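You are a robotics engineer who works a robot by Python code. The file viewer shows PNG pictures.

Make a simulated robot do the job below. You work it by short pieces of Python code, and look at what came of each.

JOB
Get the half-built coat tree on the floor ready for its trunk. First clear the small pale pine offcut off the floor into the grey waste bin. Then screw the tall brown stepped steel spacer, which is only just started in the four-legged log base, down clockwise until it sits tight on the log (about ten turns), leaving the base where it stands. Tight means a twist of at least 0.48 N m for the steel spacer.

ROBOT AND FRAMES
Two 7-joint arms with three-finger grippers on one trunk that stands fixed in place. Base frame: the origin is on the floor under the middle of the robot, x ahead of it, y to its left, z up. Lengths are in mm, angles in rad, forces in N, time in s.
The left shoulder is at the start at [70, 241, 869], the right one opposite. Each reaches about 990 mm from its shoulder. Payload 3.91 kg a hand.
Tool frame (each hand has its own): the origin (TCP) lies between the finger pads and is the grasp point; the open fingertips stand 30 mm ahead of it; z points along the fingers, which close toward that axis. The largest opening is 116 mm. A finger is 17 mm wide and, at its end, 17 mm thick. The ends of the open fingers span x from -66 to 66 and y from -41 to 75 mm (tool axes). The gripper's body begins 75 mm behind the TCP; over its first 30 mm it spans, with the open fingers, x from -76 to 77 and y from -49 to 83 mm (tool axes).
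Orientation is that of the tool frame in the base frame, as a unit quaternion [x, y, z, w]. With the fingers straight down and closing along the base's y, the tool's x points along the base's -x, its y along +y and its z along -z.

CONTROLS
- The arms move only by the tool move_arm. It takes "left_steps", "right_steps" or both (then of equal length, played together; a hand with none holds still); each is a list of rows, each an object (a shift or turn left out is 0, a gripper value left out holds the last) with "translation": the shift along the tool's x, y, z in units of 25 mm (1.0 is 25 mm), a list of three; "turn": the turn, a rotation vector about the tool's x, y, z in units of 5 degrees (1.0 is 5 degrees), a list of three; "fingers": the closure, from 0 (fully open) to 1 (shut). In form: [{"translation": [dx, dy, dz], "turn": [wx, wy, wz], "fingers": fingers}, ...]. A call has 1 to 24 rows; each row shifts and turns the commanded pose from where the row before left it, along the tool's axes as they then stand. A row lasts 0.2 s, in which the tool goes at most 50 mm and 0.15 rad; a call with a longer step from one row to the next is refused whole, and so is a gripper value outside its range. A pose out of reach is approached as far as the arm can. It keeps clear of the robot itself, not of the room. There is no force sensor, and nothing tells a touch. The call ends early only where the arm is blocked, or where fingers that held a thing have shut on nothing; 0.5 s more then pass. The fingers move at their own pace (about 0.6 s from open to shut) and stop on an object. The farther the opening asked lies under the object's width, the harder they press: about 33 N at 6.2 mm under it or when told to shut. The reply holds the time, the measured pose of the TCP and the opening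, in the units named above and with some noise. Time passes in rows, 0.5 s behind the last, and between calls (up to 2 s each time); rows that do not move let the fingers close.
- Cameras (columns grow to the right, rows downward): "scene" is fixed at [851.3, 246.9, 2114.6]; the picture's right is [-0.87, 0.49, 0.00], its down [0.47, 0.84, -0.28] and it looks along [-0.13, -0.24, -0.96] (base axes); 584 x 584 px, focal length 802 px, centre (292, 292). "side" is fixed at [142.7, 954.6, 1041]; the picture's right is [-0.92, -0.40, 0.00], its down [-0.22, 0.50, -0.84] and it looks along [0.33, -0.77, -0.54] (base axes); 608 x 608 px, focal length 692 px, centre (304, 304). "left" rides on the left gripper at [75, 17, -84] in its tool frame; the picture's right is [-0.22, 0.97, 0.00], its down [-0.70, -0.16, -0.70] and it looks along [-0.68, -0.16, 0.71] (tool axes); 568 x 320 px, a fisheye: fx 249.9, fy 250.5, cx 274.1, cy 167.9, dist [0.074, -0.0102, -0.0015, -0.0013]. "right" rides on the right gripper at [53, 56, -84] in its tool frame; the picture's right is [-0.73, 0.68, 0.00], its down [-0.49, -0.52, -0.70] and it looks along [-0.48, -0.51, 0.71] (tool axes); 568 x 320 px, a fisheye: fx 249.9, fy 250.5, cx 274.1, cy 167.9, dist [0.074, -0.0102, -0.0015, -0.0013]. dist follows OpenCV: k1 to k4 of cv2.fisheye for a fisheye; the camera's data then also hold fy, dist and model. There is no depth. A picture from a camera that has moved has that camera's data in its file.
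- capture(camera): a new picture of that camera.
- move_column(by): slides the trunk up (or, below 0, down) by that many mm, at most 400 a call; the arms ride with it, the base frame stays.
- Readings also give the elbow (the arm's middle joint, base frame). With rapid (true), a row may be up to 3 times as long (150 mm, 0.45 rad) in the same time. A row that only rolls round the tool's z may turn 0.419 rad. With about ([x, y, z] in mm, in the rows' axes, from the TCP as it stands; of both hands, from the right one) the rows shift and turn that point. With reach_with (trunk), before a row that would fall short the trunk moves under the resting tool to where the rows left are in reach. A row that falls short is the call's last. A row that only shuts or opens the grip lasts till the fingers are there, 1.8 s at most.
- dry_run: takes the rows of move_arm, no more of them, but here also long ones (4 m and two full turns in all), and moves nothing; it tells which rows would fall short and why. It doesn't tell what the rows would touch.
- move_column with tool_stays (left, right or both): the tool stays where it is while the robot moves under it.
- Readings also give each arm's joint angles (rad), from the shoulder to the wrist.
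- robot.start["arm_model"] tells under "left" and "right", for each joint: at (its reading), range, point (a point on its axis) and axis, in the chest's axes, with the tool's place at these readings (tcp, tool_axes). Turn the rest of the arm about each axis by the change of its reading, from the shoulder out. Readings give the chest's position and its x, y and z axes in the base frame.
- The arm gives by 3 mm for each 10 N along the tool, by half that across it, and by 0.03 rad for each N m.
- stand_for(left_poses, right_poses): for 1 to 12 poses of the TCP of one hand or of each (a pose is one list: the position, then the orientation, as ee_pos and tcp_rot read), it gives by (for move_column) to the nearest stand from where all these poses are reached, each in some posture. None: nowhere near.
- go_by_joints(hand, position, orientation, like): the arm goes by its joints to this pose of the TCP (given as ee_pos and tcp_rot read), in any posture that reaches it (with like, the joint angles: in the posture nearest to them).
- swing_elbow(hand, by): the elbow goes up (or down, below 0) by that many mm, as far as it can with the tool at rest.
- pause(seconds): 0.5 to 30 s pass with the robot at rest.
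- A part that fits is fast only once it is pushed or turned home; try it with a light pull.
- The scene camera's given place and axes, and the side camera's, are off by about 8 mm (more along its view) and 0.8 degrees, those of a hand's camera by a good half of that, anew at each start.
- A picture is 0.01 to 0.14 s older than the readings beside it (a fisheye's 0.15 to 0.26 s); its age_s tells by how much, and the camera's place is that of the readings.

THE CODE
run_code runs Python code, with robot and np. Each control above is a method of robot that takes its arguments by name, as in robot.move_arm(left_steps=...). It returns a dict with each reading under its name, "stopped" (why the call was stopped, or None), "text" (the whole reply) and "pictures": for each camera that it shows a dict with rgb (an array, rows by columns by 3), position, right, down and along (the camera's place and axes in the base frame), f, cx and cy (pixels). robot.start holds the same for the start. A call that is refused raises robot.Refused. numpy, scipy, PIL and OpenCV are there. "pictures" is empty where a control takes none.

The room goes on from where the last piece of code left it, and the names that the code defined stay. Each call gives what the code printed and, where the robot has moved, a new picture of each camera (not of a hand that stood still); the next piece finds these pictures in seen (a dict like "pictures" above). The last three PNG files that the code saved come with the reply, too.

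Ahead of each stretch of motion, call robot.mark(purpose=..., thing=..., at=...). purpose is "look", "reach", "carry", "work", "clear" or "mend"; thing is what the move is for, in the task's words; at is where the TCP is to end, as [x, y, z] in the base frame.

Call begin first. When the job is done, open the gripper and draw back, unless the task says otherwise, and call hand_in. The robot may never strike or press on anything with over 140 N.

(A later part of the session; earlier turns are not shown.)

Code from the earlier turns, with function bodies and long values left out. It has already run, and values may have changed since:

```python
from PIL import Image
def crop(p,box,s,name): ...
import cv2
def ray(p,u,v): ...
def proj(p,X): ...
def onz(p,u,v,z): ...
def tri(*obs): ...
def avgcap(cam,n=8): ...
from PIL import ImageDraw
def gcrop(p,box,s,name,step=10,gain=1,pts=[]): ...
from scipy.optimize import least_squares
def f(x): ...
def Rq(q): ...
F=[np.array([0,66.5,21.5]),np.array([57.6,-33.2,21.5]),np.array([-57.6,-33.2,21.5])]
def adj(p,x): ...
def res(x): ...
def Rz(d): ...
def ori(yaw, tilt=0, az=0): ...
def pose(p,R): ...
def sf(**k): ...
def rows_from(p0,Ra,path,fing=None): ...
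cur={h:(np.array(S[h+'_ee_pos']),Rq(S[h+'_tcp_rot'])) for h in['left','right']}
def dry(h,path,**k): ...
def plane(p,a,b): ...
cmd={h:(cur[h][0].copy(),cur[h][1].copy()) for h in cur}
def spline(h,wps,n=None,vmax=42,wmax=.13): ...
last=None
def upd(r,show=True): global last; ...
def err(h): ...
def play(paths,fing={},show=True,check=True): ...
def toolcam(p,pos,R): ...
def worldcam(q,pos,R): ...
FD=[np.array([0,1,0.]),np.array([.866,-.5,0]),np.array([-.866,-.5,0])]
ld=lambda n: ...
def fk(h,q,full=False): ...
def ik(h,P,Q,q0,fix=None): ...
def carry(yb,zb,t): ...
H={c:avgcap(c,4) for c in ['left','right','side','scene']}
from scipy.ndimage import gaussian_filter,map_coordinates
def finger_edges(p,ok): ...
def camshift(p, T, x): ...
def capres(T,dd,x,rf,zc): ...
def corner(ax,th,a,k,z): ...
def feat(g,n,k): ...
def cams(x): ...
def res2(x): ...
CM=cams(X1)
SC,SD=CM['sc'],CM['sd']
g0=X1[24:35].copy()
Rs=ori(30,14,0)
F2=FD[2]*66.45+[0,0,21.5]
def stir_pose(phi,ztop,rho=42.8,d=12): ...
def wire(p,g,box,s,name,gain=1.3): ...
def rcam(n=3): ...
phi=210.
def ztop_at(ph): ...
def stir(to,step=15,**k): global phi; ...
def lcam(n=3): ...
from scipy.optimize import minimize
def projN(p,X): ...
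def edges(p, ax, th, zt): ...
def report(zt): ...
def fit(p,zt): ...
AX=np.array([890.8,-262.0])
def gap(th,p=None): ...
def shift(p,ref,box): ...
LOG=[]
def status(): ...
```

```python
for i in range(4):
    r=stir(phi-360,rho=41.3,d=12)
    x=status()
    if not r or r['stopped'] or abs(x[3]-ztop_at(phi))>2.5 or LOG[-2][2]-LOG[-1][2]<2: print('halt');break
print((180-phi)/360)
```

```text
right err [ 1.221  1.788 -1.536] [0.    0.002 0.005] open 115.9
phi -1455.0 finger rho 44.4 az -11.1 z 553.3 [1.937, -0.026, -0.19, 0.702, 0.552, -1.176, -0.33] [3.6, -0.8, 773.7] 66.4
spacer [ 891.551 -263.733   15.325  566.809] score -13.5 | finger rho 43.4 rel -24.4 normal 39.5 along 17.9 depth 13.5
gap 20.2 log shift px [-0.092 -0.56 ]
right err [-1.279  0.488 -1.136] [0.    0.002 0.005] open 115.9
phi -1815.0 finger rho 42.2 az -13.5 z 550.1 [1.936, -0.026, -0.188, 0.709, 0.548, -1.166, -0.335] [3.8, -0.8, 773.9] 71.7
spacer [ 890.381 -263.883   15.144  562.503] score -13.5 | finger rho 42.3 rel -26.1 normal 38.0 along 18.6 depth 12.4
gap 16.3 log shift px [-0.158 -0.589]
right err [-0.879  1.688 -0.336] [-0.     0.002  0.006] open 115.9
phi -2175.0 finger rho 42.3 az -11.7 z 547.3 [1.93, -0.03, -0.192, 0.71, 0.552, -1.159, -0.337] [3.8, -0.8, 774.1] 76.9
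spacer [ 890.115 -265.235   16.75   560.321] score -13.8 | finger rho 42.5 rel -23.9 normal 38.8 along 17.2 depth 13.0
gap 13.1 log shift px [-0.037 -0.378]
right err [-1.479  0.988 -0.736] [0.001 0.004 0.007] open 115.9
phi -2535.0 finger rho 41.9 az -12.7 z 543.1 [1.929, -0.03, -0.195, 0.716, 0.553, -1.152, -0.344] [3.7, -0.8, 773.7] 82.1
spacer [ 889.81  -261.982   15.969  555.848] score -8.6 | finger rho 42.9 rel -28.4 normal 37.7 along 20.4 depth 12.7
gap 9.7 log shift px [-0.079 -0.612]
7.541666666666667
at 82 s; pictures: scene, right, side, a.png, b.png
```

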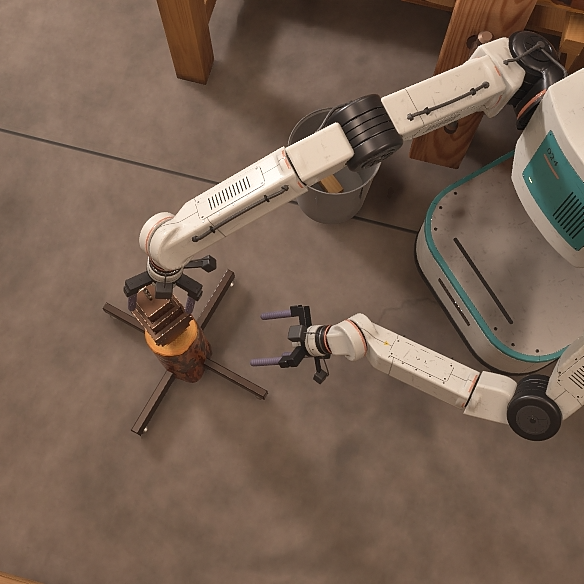

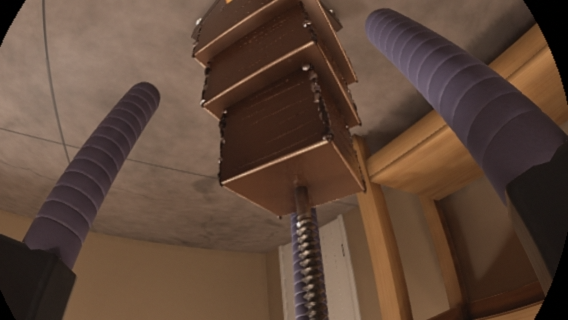

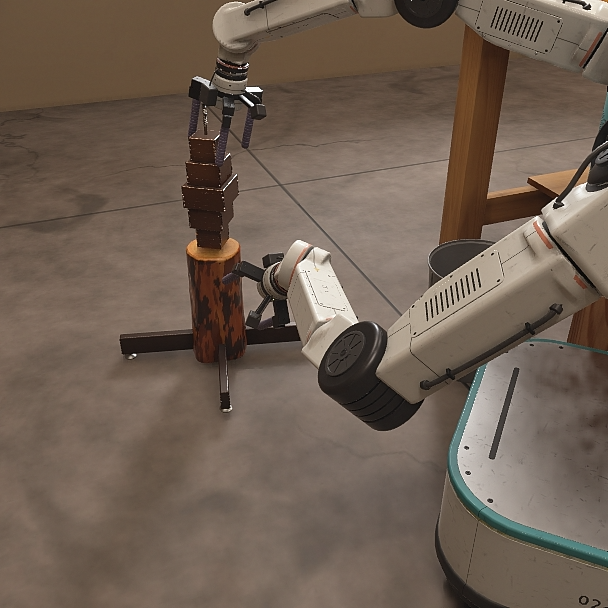

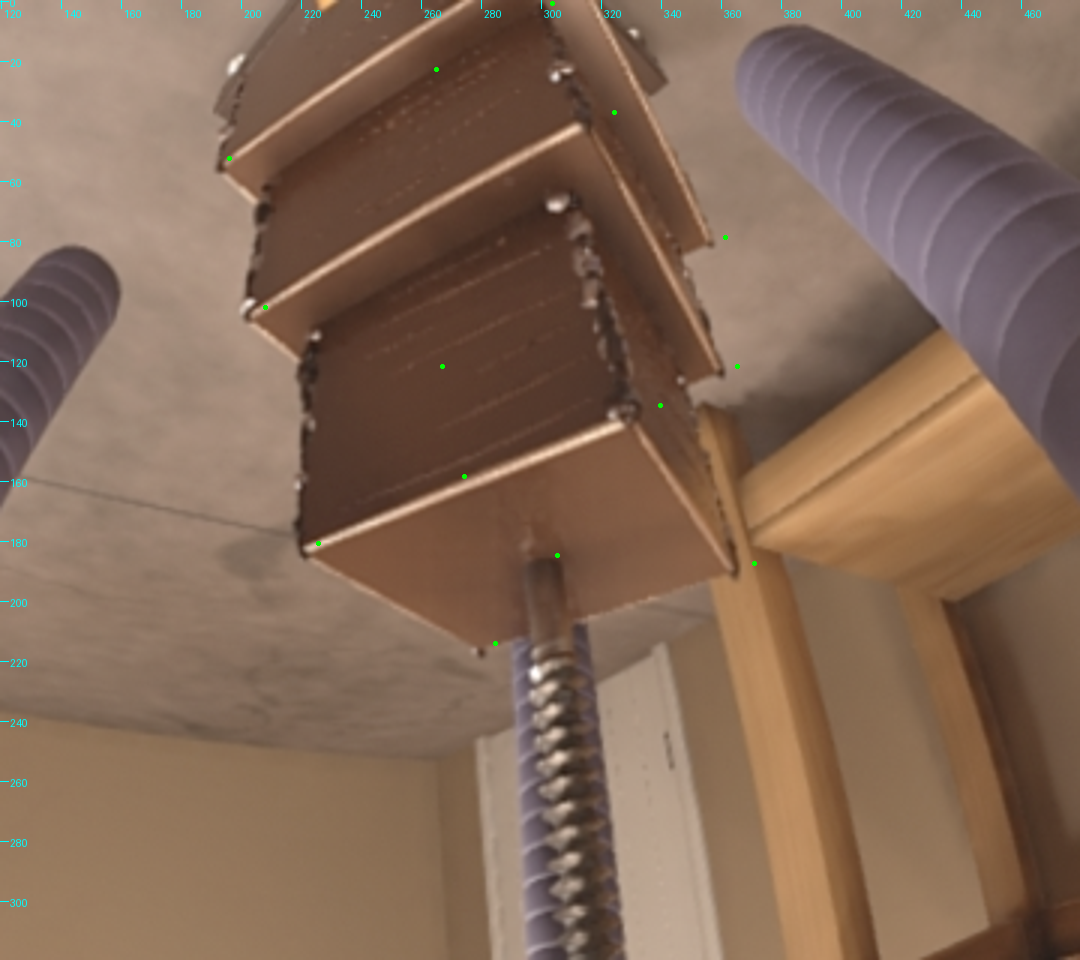

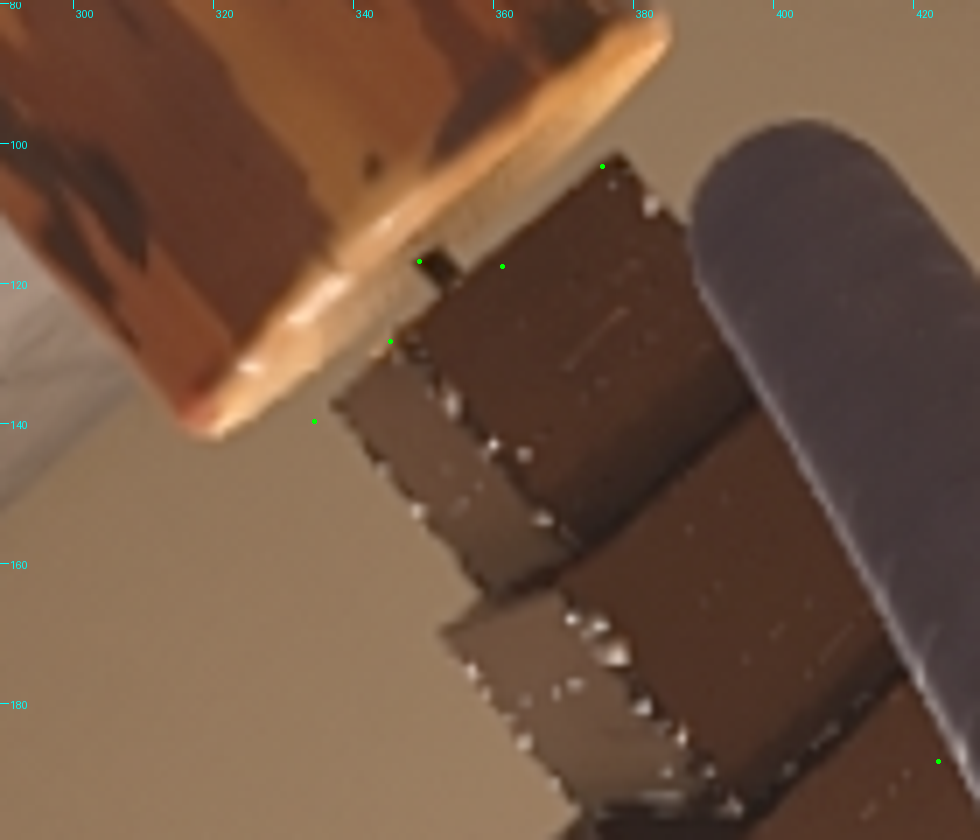

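```python
def rect(p,s=12,zr=(280,345),w=75):
    q=dict(CM['HL']);v=g0[:2]-q['position'][:2];v/=np.linalg.norm(v);l=np.array([v[1],-v[0]])
    L,Z=np.meshgrid(np.arange(-w,w,1/s),np.arange(zr[1],zr[0],-1/s))
    X=np.c_[g0[0]+L.ravel()*l[0],g0[1]+L.ravel()*l[1],Z.ravel()];uv=projN(q,X)+shift(p,H['left'],(270,10,350,95))
    im=cv2.remap(p['rgb'],uv[:,0].reshape(L.shape).astype(np.float32),uv[:,1].reshape(L.shape).astype(np.float32),cv2.INTER_CUBIC)
    return im,L[0],Z[:,0]
def showrect(ps,name,s=7,zr=(280,325)):
    rows=[]
    for p in ps:
        im,L,Z=rect(p,s,zr);im=Image.fromarray(im);d=ImageDraw.Draw(im)
        for z in range(zr[0],zr[1],5): y=(zr[1]-z)*s;d.line([0,y,10,y],fill=(0,255,255));d.text((12,y-5),str(z),fill=(0,255,255))
        rows.append(np.array(im))
    Image.fromarray(np.vstack(rows)).save(name)
L75=lcam(6)
AX=np.array([890.8,-262.3]);PITCH=3.56
r=stir(phi-360,rho=41.6,d=12);x=status()
L85=lcam(6);showrect([H['left'],L75,L85],'c.png')
for p in(H['left'],L75,L85):
    im,L,Z=rect(p,2,(286,310));a=im.astype(float).mean(2)
    j=np.argmin(np.where(abs(L)<8,a[np.argmin(abs(Z-296))],999));print('bolt at',L[j]);print(a[::2,j-2:j+3].mean(1).round());print(a[::2,(abs(L-L[j])>9)&(abs(L-L[j])<15)].mean(1).round())
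print(Z[::2])
```

```text
right err [-1.269  1.766 -0.378] [0.001 0.004 0.007] open 115.9
phi -2895.0 finger rho 42.2 az -11.7 z 540.2 [1.913, -0.03, -0.201, 0.698, 0.56, -1.155, -0.342] [4.0, -0.5, 774.1] 87.3
spacer [ 885.524 -259.412   21.513  552.66 ] score -6.9 | finger rho 48.0 rel -35.3 normal 39.2 along 27.7 depth 12.4
gap 5.8 log shift px [-0.009 -0.357]
bolt at -1.5
[ 27.  22.  25.  42.  58.  47.  30.  55.  59.  30.  33.  59.  63.  47.  40.  50.  74. 112. 134. 133. 130. 129. 133. 135.]
[ 94.  94.  94.  94.  93.  93.  93.  93.  93.  93.  91.  88.  91. 117. 140. 145. 147. 145. 142. 143. 141. 132. 123. 121.]
bolt at -0.5
[ 35.  35.  35.  35.  34.  33.  32.  34.  40.  33.  25.  21.  20.  19.  15.  15.  33.  75.  95.  84.  80. 112. 143. 150.]
[ 35.  34.  35.  33.  32.  34.  35.  36.  53.  83. 100.  99.  96.  96.  96.  99. 102. 103. 100.  98. 103. 119. 137. 142.]
bolt at -1.0
[ 32.  31.  31.  31.  31.  32.  31.  32.  31.  32.  31.  30.  27.  21.  16.  16.  32.  65.  80.  72.  69.  98. 134. 144.]
[ 31.  31.  31.  31.  31.  31.  31.  31.  31.  30.  28.  25.  36.  67.  85.  88.  88.  86.  84.  83.  87. 103. 124. 131.]
[310. 309. 308. 307. 306. 305. 304. 303. 302. 301. 300. 299. 298. 297. 296. 295. 294. 293. 292. 291. 290. 289. 288. 287.]
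at 87 s; pictures: scene, right, side, a.png, b.png, c.png
```

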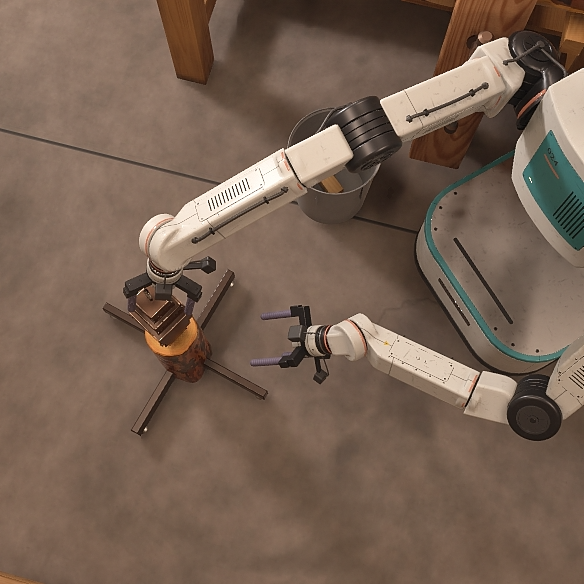

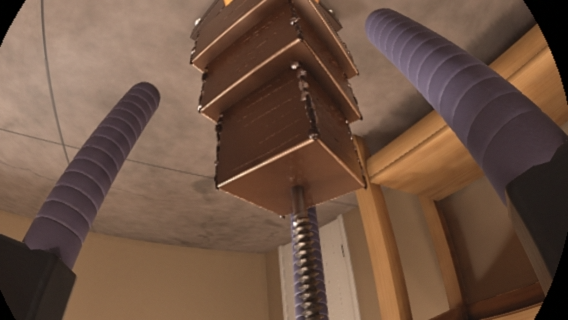

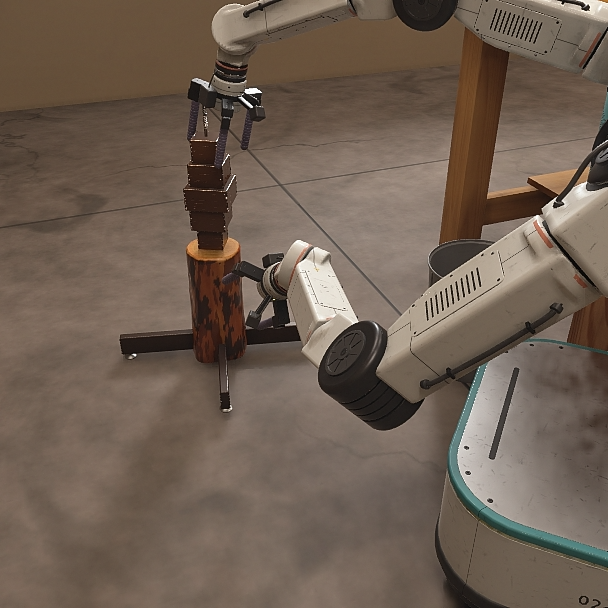

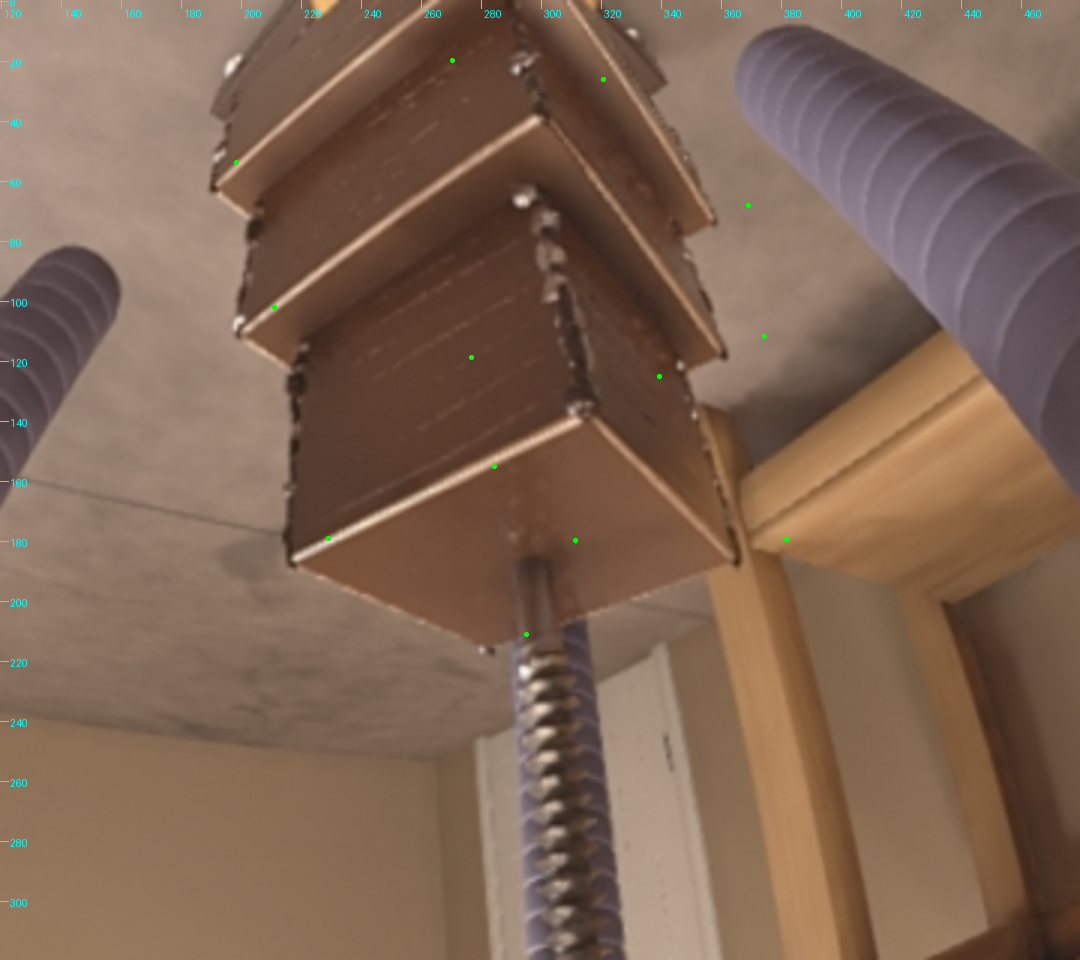

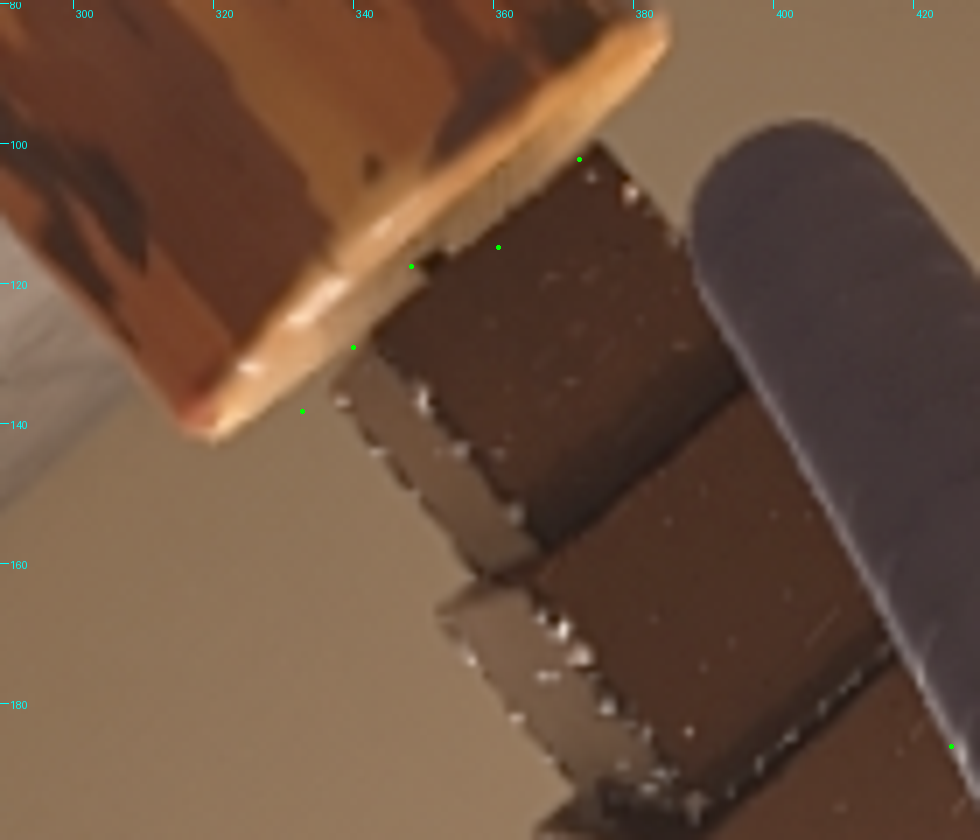

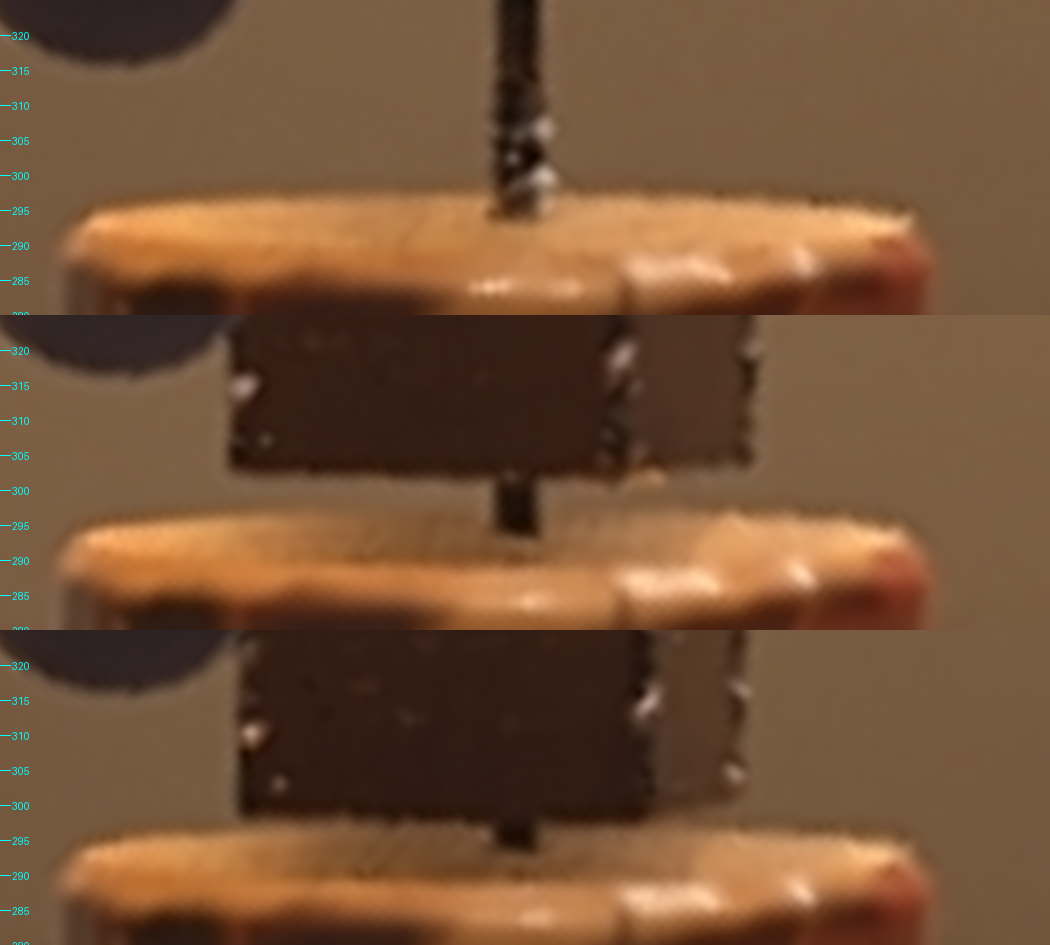

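```python
def basecheck():
    s_,d_=avgcap('scene',3),avgcap('side',3)
    print('legs scene',[shift(s_,H['scene'],b).round(2) for b in[(122,410,158,442),(245,380,275,406)]],'side',[shift(d_,H['side'],b).round(2) for b in[(112,326,150,366),(210,382,238,418),(180,262,220,300)]])
    return s_,d_
s_,d_=basecheck()
p=rcam()
ob=[('t',1,315.5,137),('t',2,216,187.5),('t',0,365,188),('t',3,282,217),('c',0,297.5,187),('s',1,299.5,37),('s',2,199,110.5),('s',0,361,118.5),('m',2,190.5,62),('m',0,358,74)]
def rf(x):
    g=g0.copy();g[:3]=x[:3];g[6]=x[3];return np.concatenate([proj(p,feat(g,n,k))-(u,v) for n,k,u,v in ob])
o=least_squares(rf,[890,-262,20,553]);print(o.x,o.fun)
tp2=[cur['right'][0]+cur['right'][1]@x for x in F]
g=g0.copy();g[2]=o.x[2];g[[6,8,10]]+=-30.5
gcrop(d_,(170,60,280,200),7,'a.png',gain=1.4,pts=[proj(SD,t) for t in tp2]+[proj(SD,feat(g,n,k)) for n in 'tm' for k in range(4)])
gcrop(s_,(110,250,230,360),8,'b.png',gain=1.4,pts=[proj(SC,t) for t in tp2]+[proj(SC,feat(g,n,k)) for n in 'tm' for k in range(4)])
```

```text
legs scene [array([ 0.01, -0.03], dtype=float32), array([-0.05, -0.15], dtype=float32)] side [array([ 0.02, -0.01], dtype=float32), array([ 0.01, -0.01], dtype=float32), array([-0.  , -0.02], dtype=float32)]
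[ 888.945 -268.585   21.938  553.329] [-0.295  0.334 -1.316 -0.071  0.359 -1.544  0.536 -0.745 -2.809  0.376  2.809  0.549  0.879  0.913  0.347 -0.366 -0.931  0.68   0.856 -0.509]
at 87 s; pictures: a.png, b.png
```

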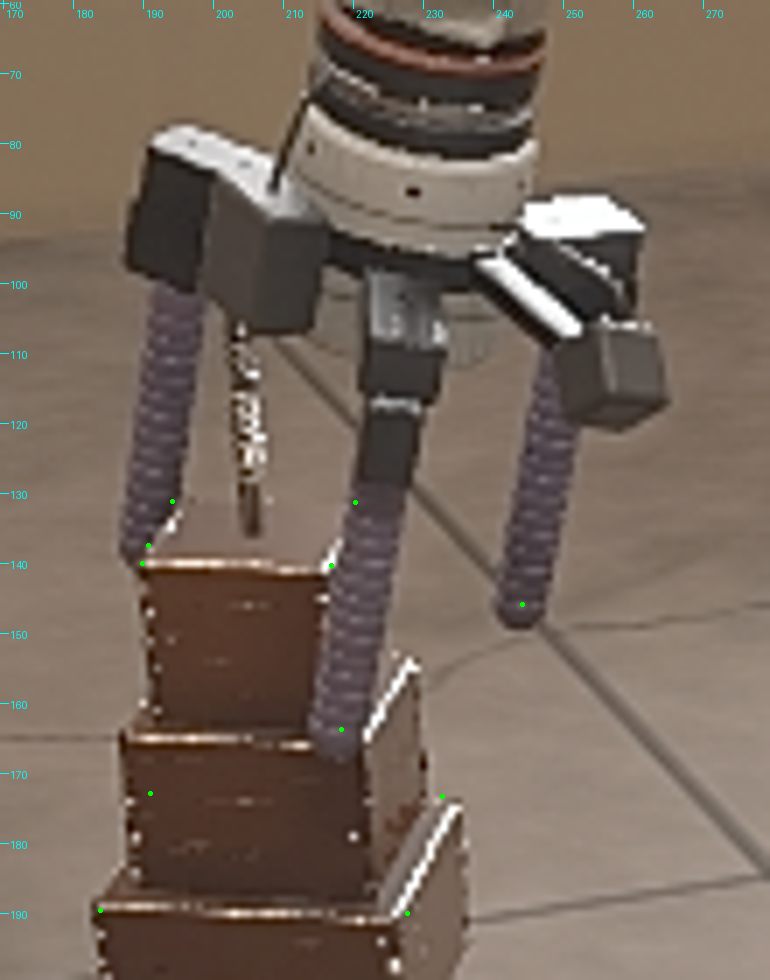

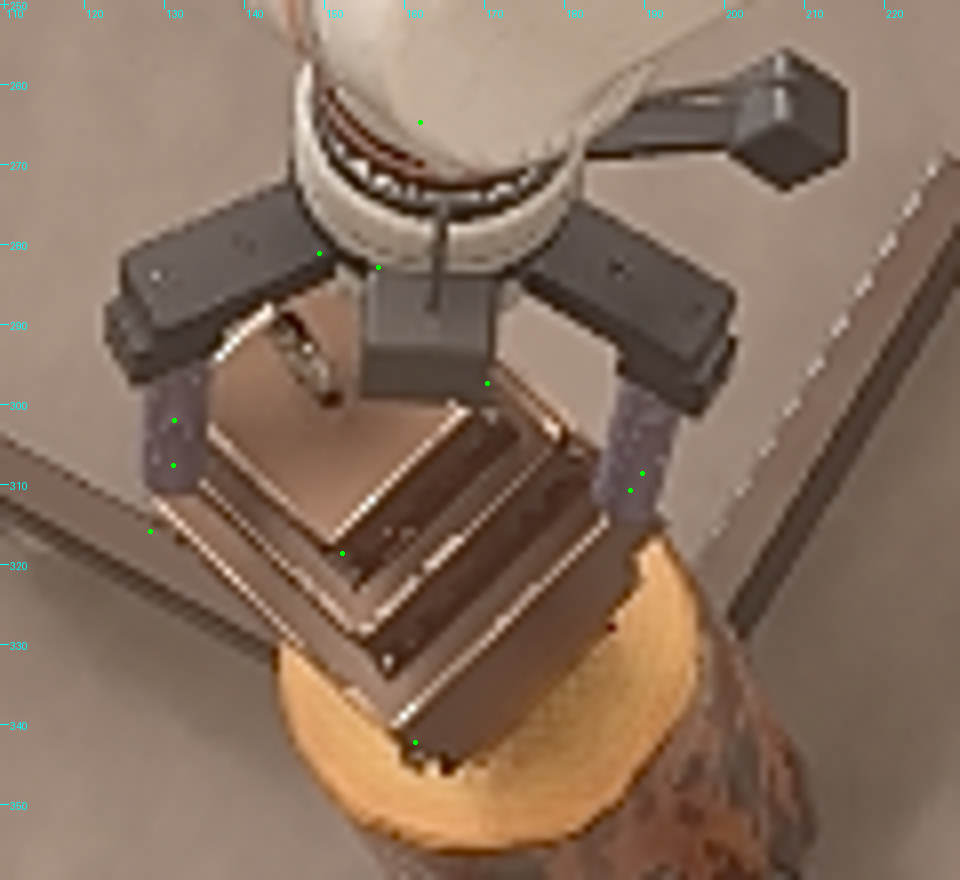

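```python
def alledges(ax,th,zt,p):
    return edges(p,ax,th,zt)
def theta_fixed(zt):
    out=[]
    for n,c in(('scene',SC),('side',SD)):
        p=dict(c);a=avgcap(n,2)['rgb'].astype(float).mean(2);im=gaussian_filter(a,.6)-gaussian_filter(a,1.6);best=(-1e9,)
        for t in np.arange(0,90,.5):
            q=projN(p,edges(p,g0[:2],t,zt))
            for du in(-.5,0,.5):
                for dv in(-1,-.5,0,.5,1):
                    s=np.clip(map_coordinates(im,[q[:,1]+dv,q[:,0]+du],order=1),-5,30).mean()
                    if s>best[0]: best=(s,t,du,dv)
        out.append(np.round(best,1))
    return out
def wind(to,step=15,rho=41.3):
    global phi
    D_=phi-to;n=int(np.ceil(D_/step+.6));w=np.ones(n);w[-1]=.35;ps=list(phi-np.cumsum(w)/w.sum()*D_)+[to]
    path=[stir_pose(a,ztop_at(a),rho=rho,d=12) for a in ps]
    robot.mark(purpose='work',thing='steel spacer',at=[float(v) for v in path[-1][0]])
    r=play({'right':path},show=False);phi=to;return r
def lag():
    f=cur['right'][0]+cur['right'][1]@F2;d=f[:2]-AX;az=np.degrees(np.arctan2(d[1],d[0]));tf=theta_fixed(ztop_at(phi))
    x=report(ztop_at(phi))
    print('turns %.2f phi %.1f finger az %.1f rho %.1f'%((180-phi)/360,phi%360,az%360,np.hypot(*d)),'theta',tf,'lag vs cmd',[round(float((t-phi+20)%90-20),1) for t in(tf[0][1],tf[1][1],x[2])],'gap %.1f'%gap(tf[0][1]))
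    return [(t-phi+20)%90-20 for t in(tf[0][1],tf[1][1],x[2])]
lag()
r=stir(phi-360,rho=41.3,d=12);L95=lcam(4);gp=gap(20,L95);print('gap',gp)
if gp>1.6 and not r['stopped']:
    r=wind(-3360);lag();basecheck();showrect([L85,L95,lcam(6)],'c.png')
```

```text
spacer [ 885.259 -259.082   21.44   552.802] score -6.9 | finger rho 48.3 rel -35.5 normal 39.4 along 28.1 depth 12.6
turns 8.54 phi 345.0 finger az 348.3 rho 42.2 theta [array([13.1, 15.5,  0. , -1. ]), array([22. , 16.5,  0.5,  0. ])] lag vs cmd [30.5, 31.5, 36.4] gap 5.7
right err [-0.879  3.288 -2.718] [-0.001  0.006  0.008] open 115.9
phi -3255.0 finger rho 42.0 az -9.4 z 534.2 [1.913, -0.033, -0.201, 0.712, 0.559, -1.14, -0.349] [4.0, -0.6, 774.2] 92.5
gap 2.5440101317096833
right err [-1.824 -0.934 -1.379] [ 0.     0.004 -0.002] open 115.9
spacer [ 888.067 -259.541    2.745  547.552] score -14.9 | finger rho 43.9 rel -28.3 normal 38.6 along 20.8 depth 12.9
turns 9.83 phi 240.0 finger az 239.6 rho 42.7 theta [array([19.4,  0.5,  0. , -0.5]), array([22.1, 89. ,  0.5,  0. ])] lag vs cmd [30.5, 29.0, 32.7] gap 1.2
legs scene [array([ 0.02, -0.03], dtype=float32), array([ 0.  , -0.02], dtype=float32)] side [array([ 0.01, -0.01], dtype=float32), array([ 0.  , -0.01], dtype=float32), array([ 0.01, -0.03], dtype=float32)]
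at 94 s; pictures: scene, right, side, a.png, b.png, c.png
```

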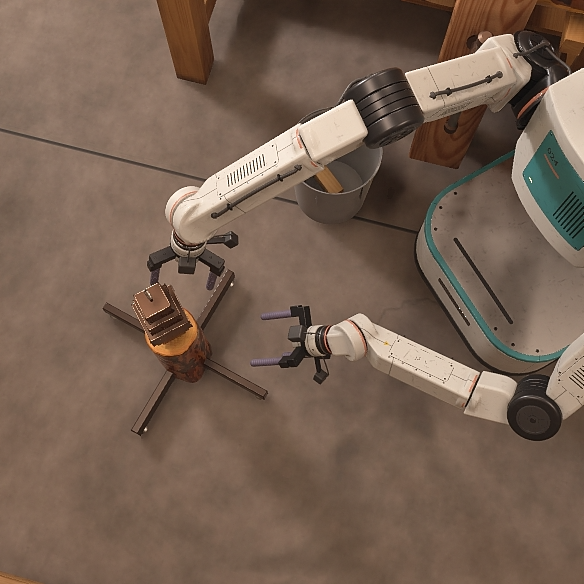

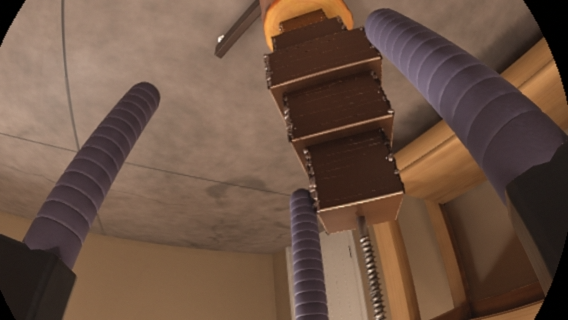

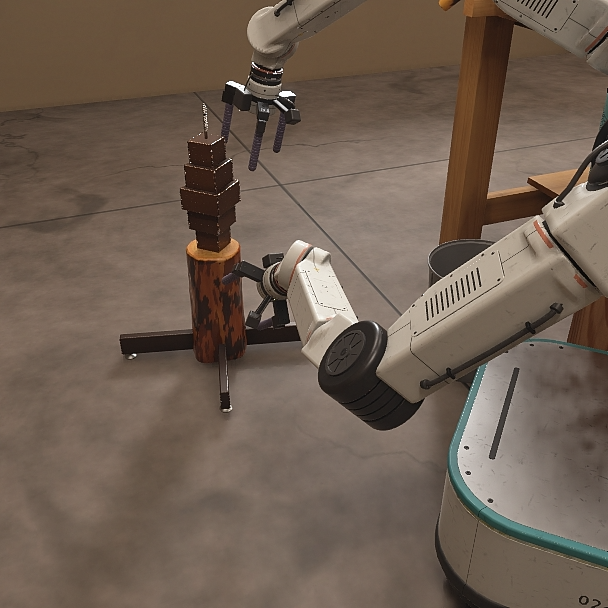

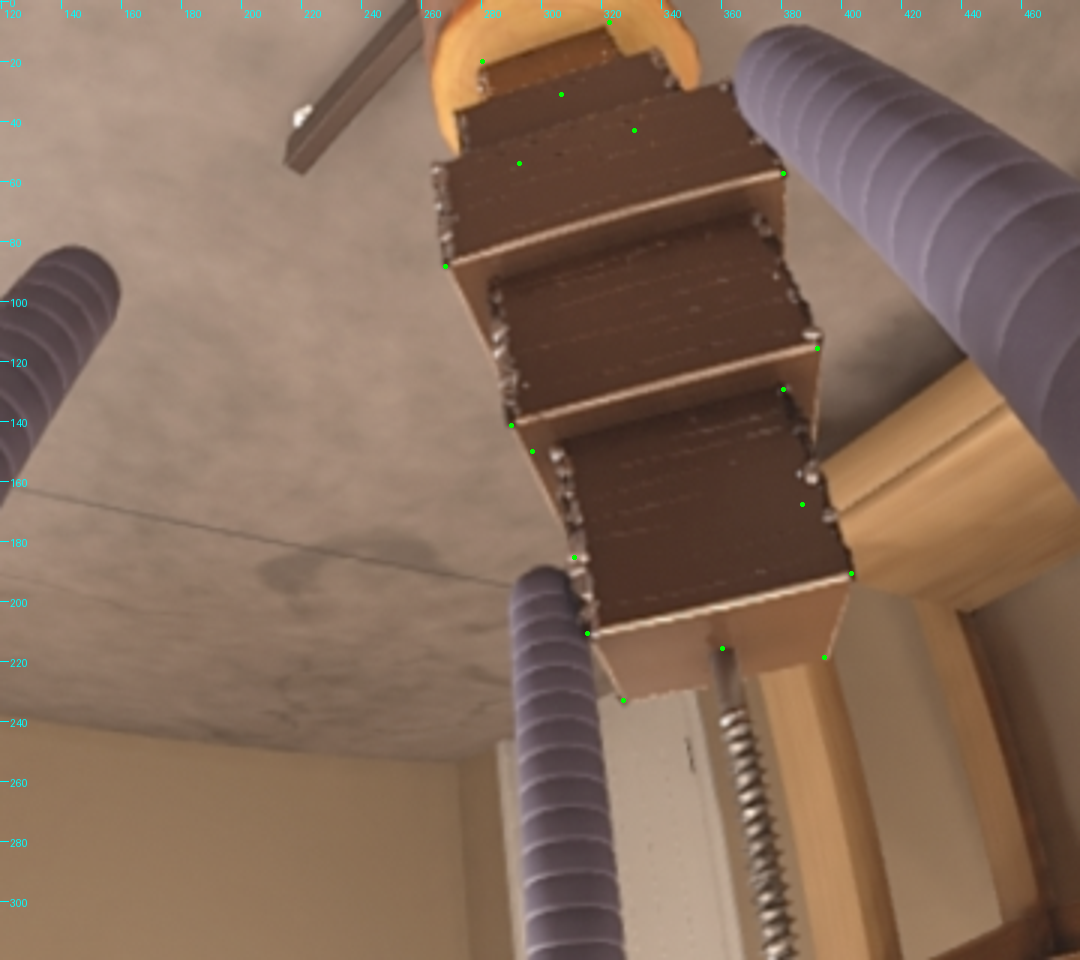

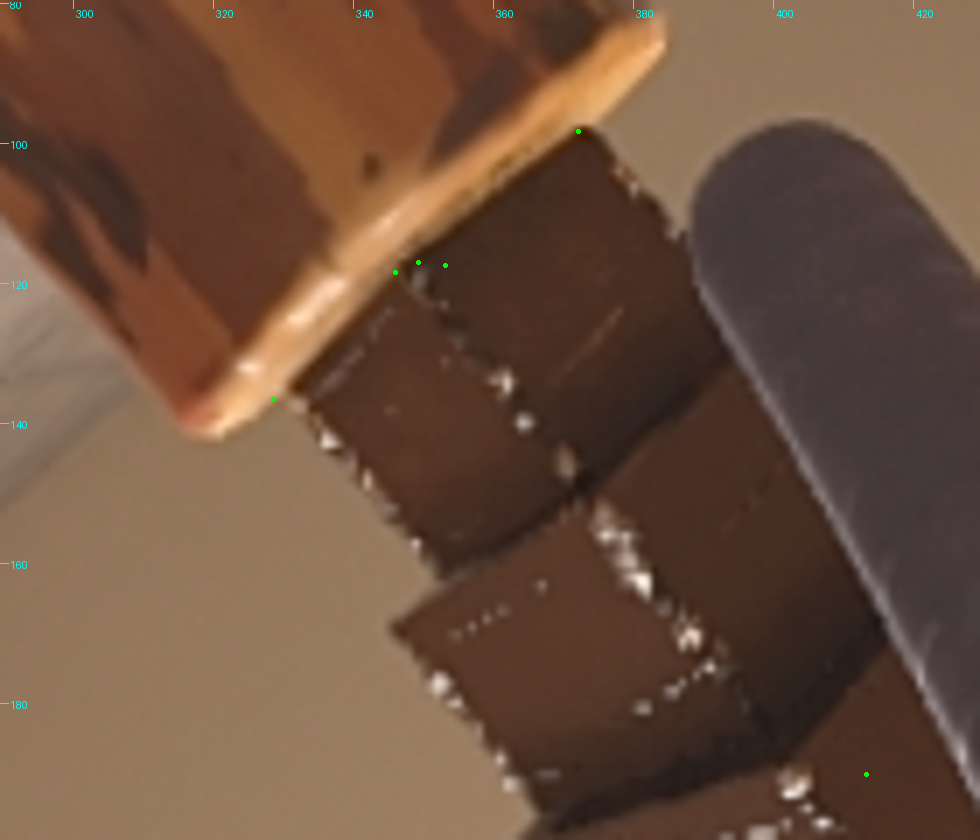

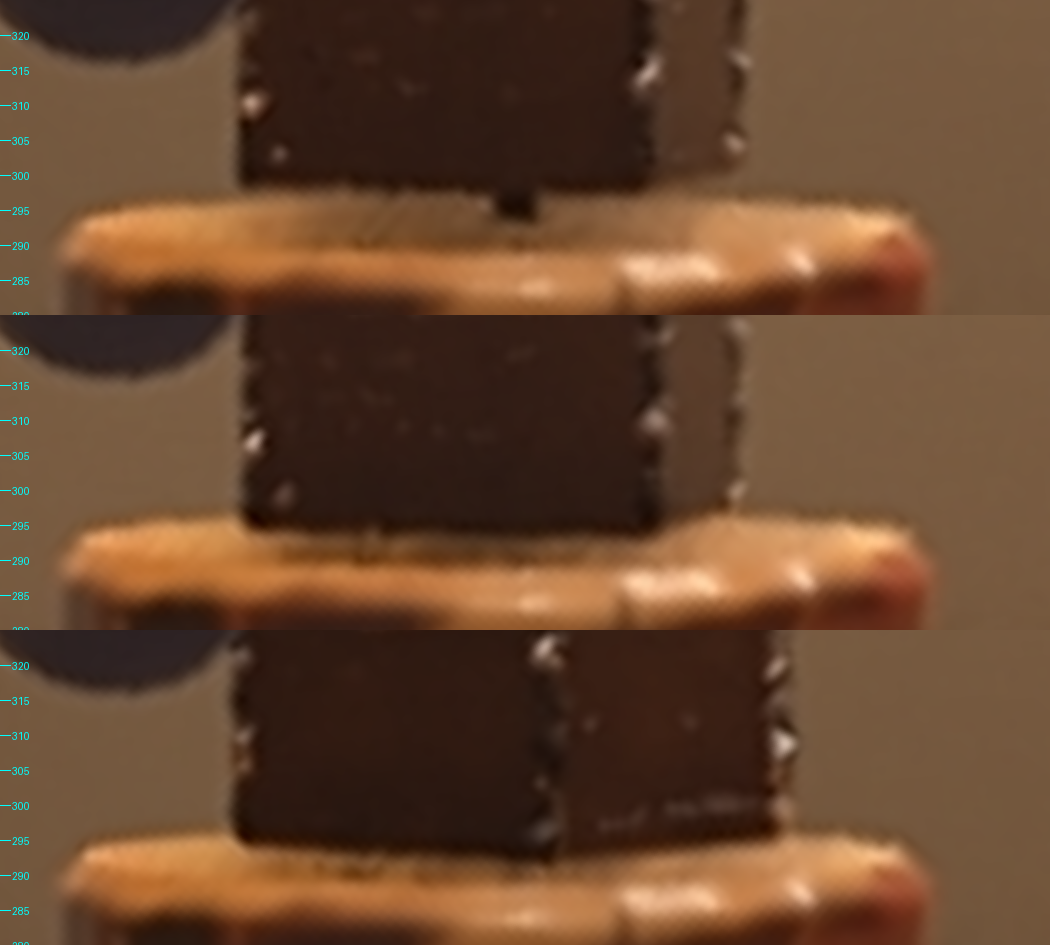

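```python
for i in range(9):
    r=wind(phi-18,step=14);l=lag()
    d_=avgcap('side',2);sh=shift(d_,H['side'],(180,262,220,300));s2=shift(lcam(2),H['left'],(270,10,350,95));print('log',sh,s2)
    if r['stopped'] or np.median(l)>36 or abs(sh).max()>.25: break
showrect([L95,lcam(6)],'c.png')
```

```text
right err [-2.115  0.134 -2.501] [-0.003  0.002 -0.004] open 115.9
spacer [ 888.825 -259.339   76.823  549.011] score -12.1 | finger rho 43.2 rel -31.3 normal 36.9 along 22.5 depth 15.6
turns 9.88 phi 222.0 finger az 220.8 rho 42.6 theta [array([15.3, 74.5,  0. , -0.5]), array([18.9, 73. ,  0. ,  0. ])] lag vs cmd [32.5, 31.0, 34.8] gap 1.0
log [ 0.027 -0.02 ] [-0.164 -0.295]
right err [-3.19  -1.103 -2.723] [-0.003  0.005 -0.007] open 115.9
spacer [ 889.701 -259.646   57.906  549.044] score -12.3 | finger rho 44.7 rel -29.8 normal 38.8 along 22.2 depth 16.1
turns 9.93 phi 204.0 finger az 204.4 rho 44.5 theta [array([17.3, 57.5,  0. , -0.5]), array([16.7, 58.5,  0. ,  0. ])] lag vs cmd [33.5, 34.5, 33.9] gap 0.7
log [ 0.018 -0.027] [-0.101 -0.339]
right err [-3.756 -5.084 -3.745] [-0.004  0.004 -0.017] open 115.8
spacer [ 890.943 -259.875   50.407  547.321] score -13.0 | finger rho 46.6 rel -34.2 normal 38.5 along 26.1 depth 15.6
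turns 9.98 phi 186.0 finger az 193.4 rho 45.8 theta [array([18.5, 51. ,  0. , -0.5]), array([16.6, 51.5,  0. ,  0. ])] lag vs cmd [45.0, 45.5, 44.4] gap 0.9
log [ 0.013 -0.028] [ 0.102 -0.849]
at 97 s; pictures: scene, right, side, a.png, b.png, c.png
```

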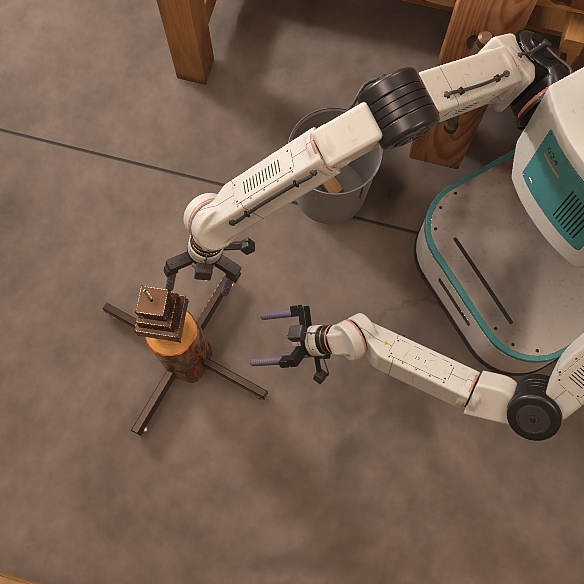

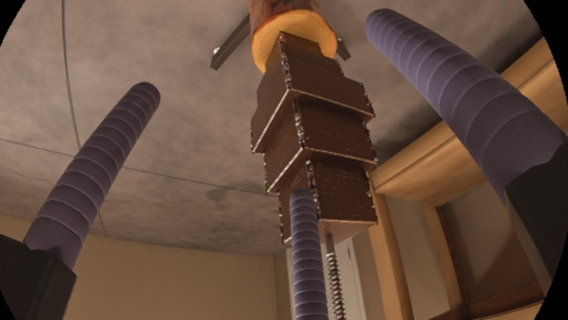

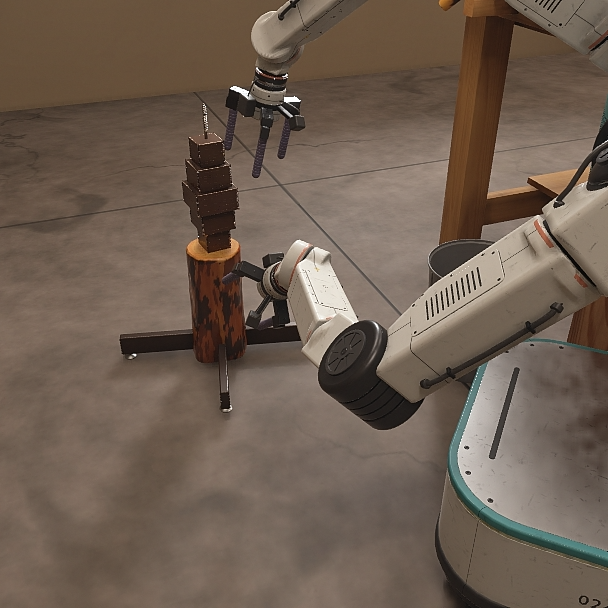

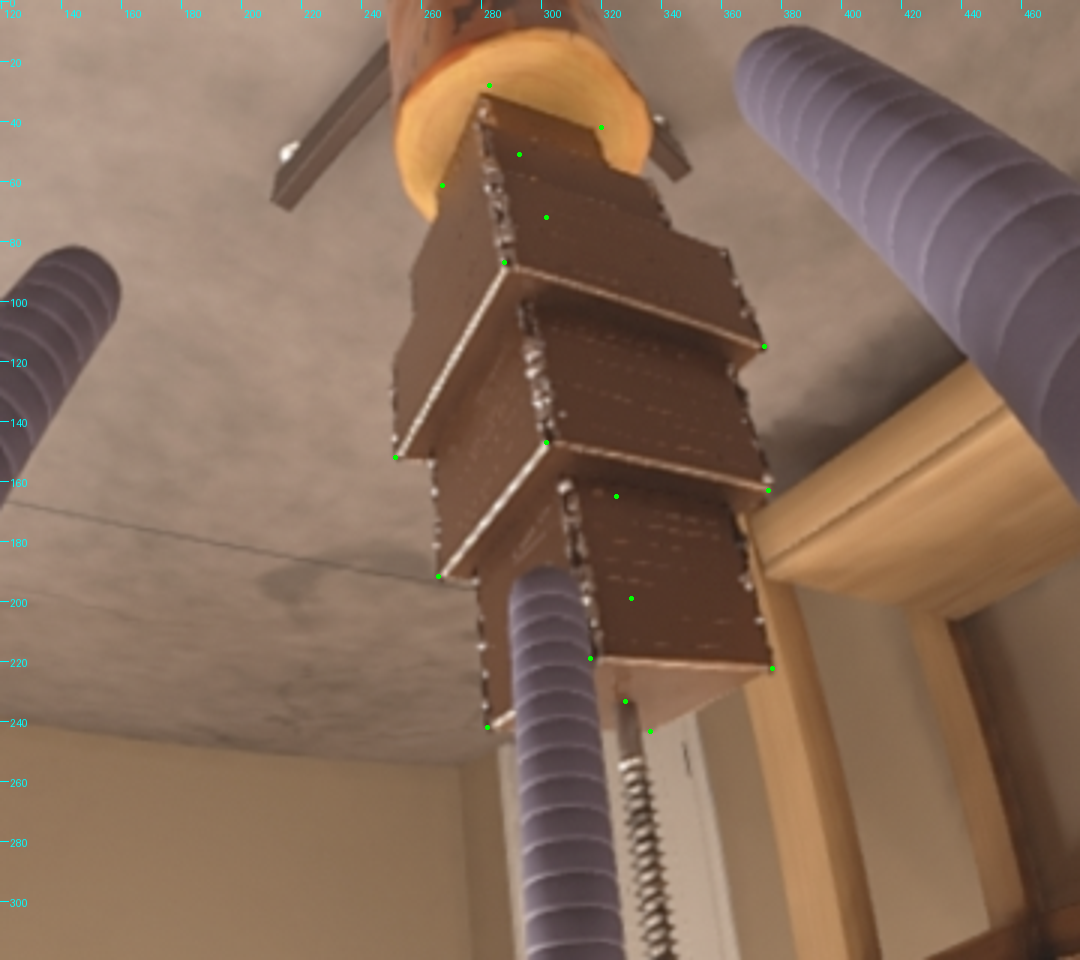

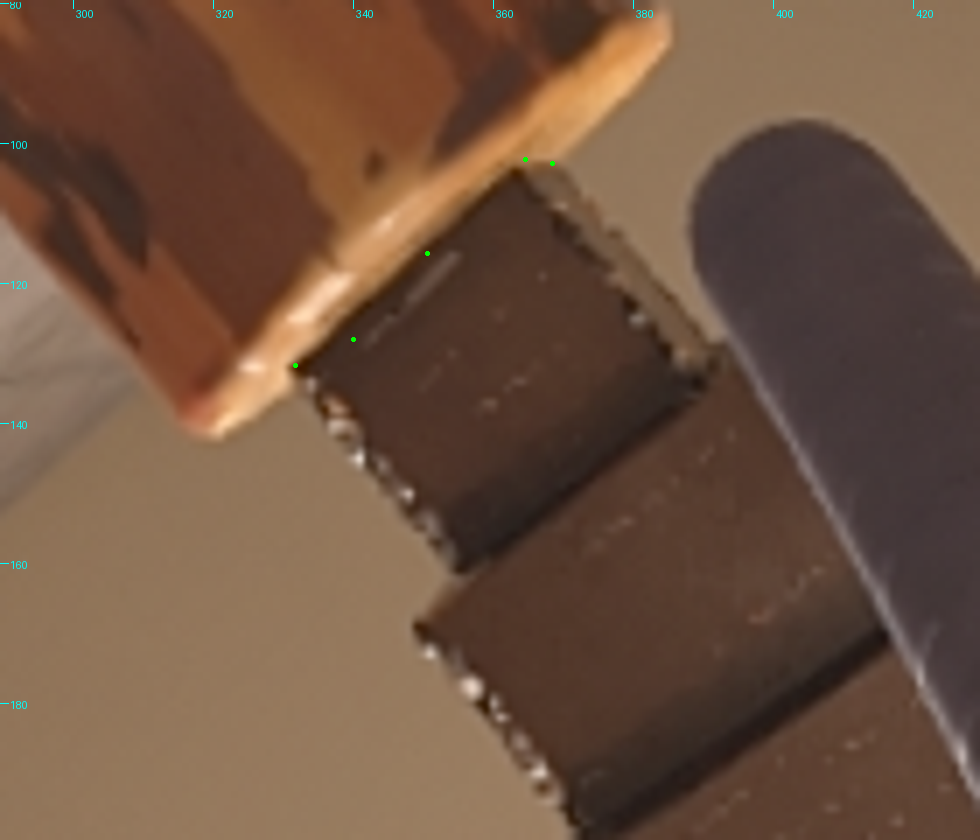

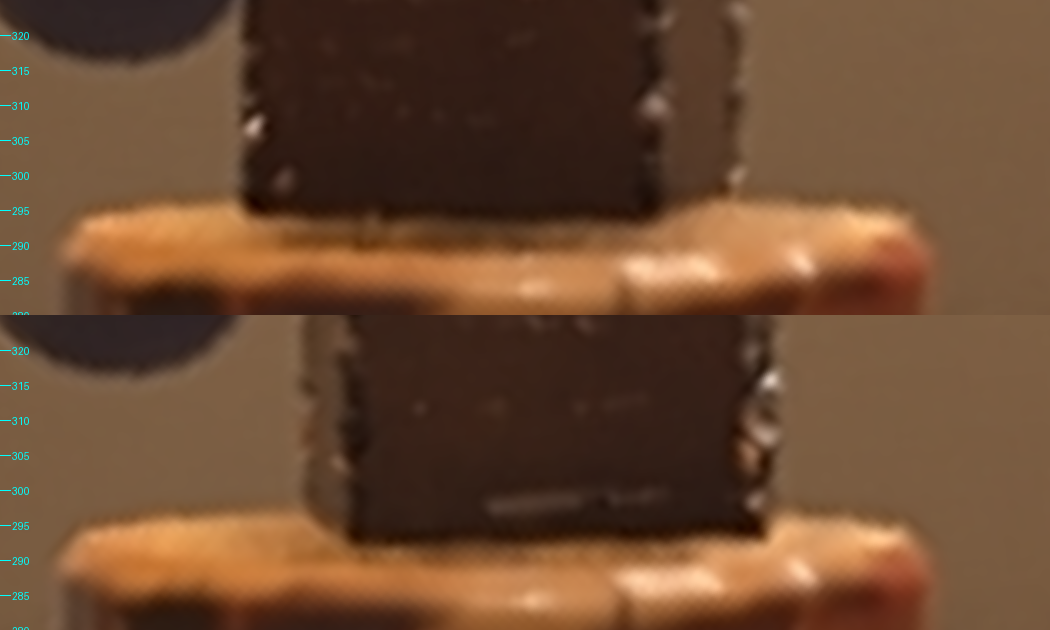

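```python
TH=51.0;ZT2=547.5;AX2=np.array([890.0,-261.3])
def grip_pose(th,back=0,up=0,al=33,st=2,dt=24):
    R=ori(th-30,al,th);e=np.array([np.cos(np.radians(th)),np.sin(np.radians(th)),0])
    return np.r_[AX2,ZT2-dt+up]+(st-back)*e-R@(-FD[1]*20.9+[0,0,21.5]),R
def clear(P,R,op,th=TH):
    Rr=op/2+8.4;out=[];M=Rz(th)
    for f_ in FD:
        X=(P+np.array([f_*Rr+[0,0,z] for z in np.linspace(21.5,-63,18)])@R.T-np.r_[AX2,ZT2])@M;d=[]
        for a,zc in[(g0[3],-25.4),(g0[4],-76.3),(g0[5],-127.2)]:
            d.append(np.linalg.norm(np.maximum(np.abs(X-[0,0,zc])-[a,a,25.4],0),axis=1).min())
        out.append(min(d)-8.4)
    return np.round(out,1),(R.T@(np.r_[AX2,ZT2+76.4]-P)).round()
e=np.array([np.cos(np.radians(TH)),np.sin(np.radians(TH)),0])
W1=(cmd['right'][0]-20*e+np.array([e[1],-e[0],0])*8,Rs)
pr=spline('right',[W1,grip_pose(TH,back=48,up=6),grip_pose(TH,back=24,up=2),grip_pose(TH)],vmax=16,wmax=.09)
for P,R in pr: print(P.round(),*clear(P,R,92),clear(P,R,116)[0])
print('closed',clear(*grip_pose(TH),66.8))
print(robot.dry_run(right_steps=rows_from(*cmd['right'],pr+[grip_pose(TH,back=-12),grip_pose(TH-30)]))['text'])
q=np.array(last['right_joint angles'])
for P,R in pr: q=ik('right',P,R,q)
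print(q)
```

```text
[ 778. -271.  541.] [84.9 89.6  7.3] [-116.  -56.  -54.] [94.7 99.9 -1.9]
[ 775. -282.  541.] [83.9 98.3 15.9] [-124.  -49.  -53.] [ 93.  108.9   8.2]
[ 775. -295.  541.] [ 80.2 105.7  25.7] [-132.  -35.  -52.] [ 88.2 116.6  18.4]
[ 781. -306.  541.] [ 72.2 107.4  30.9] [-135.  -15.  -49.] [ 79.3 118.6  24. ]
[ 792. -316.  540.] [ 61.3 104.6  31.8] [-133.    6.  -43.] [ 67.7 115.8  25.3]
[ 806. -323.  540.] [49.8 97.5 28.8] [-126.   27.  -36.] [ 55.6 108.5  22.8]
[ 820. -326.  539.] [38.3 86.9 22.7] [-115.   44.  -31.] [43.5 97.  21. ]
[ 834. -324.  538.] [23.4 74.  17.7] [-104.   53.  -30.] [29.1 82.9 21.7]
[ 846. -317.  535.] [12.1 60.  13.4] [-93.  55. -35.] [20.7 68.7 22.2]
[ 854. -306.  533.] [10.3 46.  11.3] [-84.  49. -45.] [20.7 55.3 21.7]
[ 863. -294.  531.] [11.1 31.8 10.5] [-75.  43. -55.] [21.5 41.9 20.9]
[ 870. -286.  530.] [11.  21.1 10.6] [-68.  39. -61.] [21.4 31.2 21. ]
[ 873. -282.  530.] [10.8 16.2 10.8] [-64.  37. -64.] [21.2 26.3 21.2]
closed (array([-0.1,  5.6, -0.1]), array([-64.,  37., -64.]))
every row is in reach
[ 1.839  0.219  0.063  0.657  0.787 -1.122 -0.512]
at 97 s; pictures: scene, side
```

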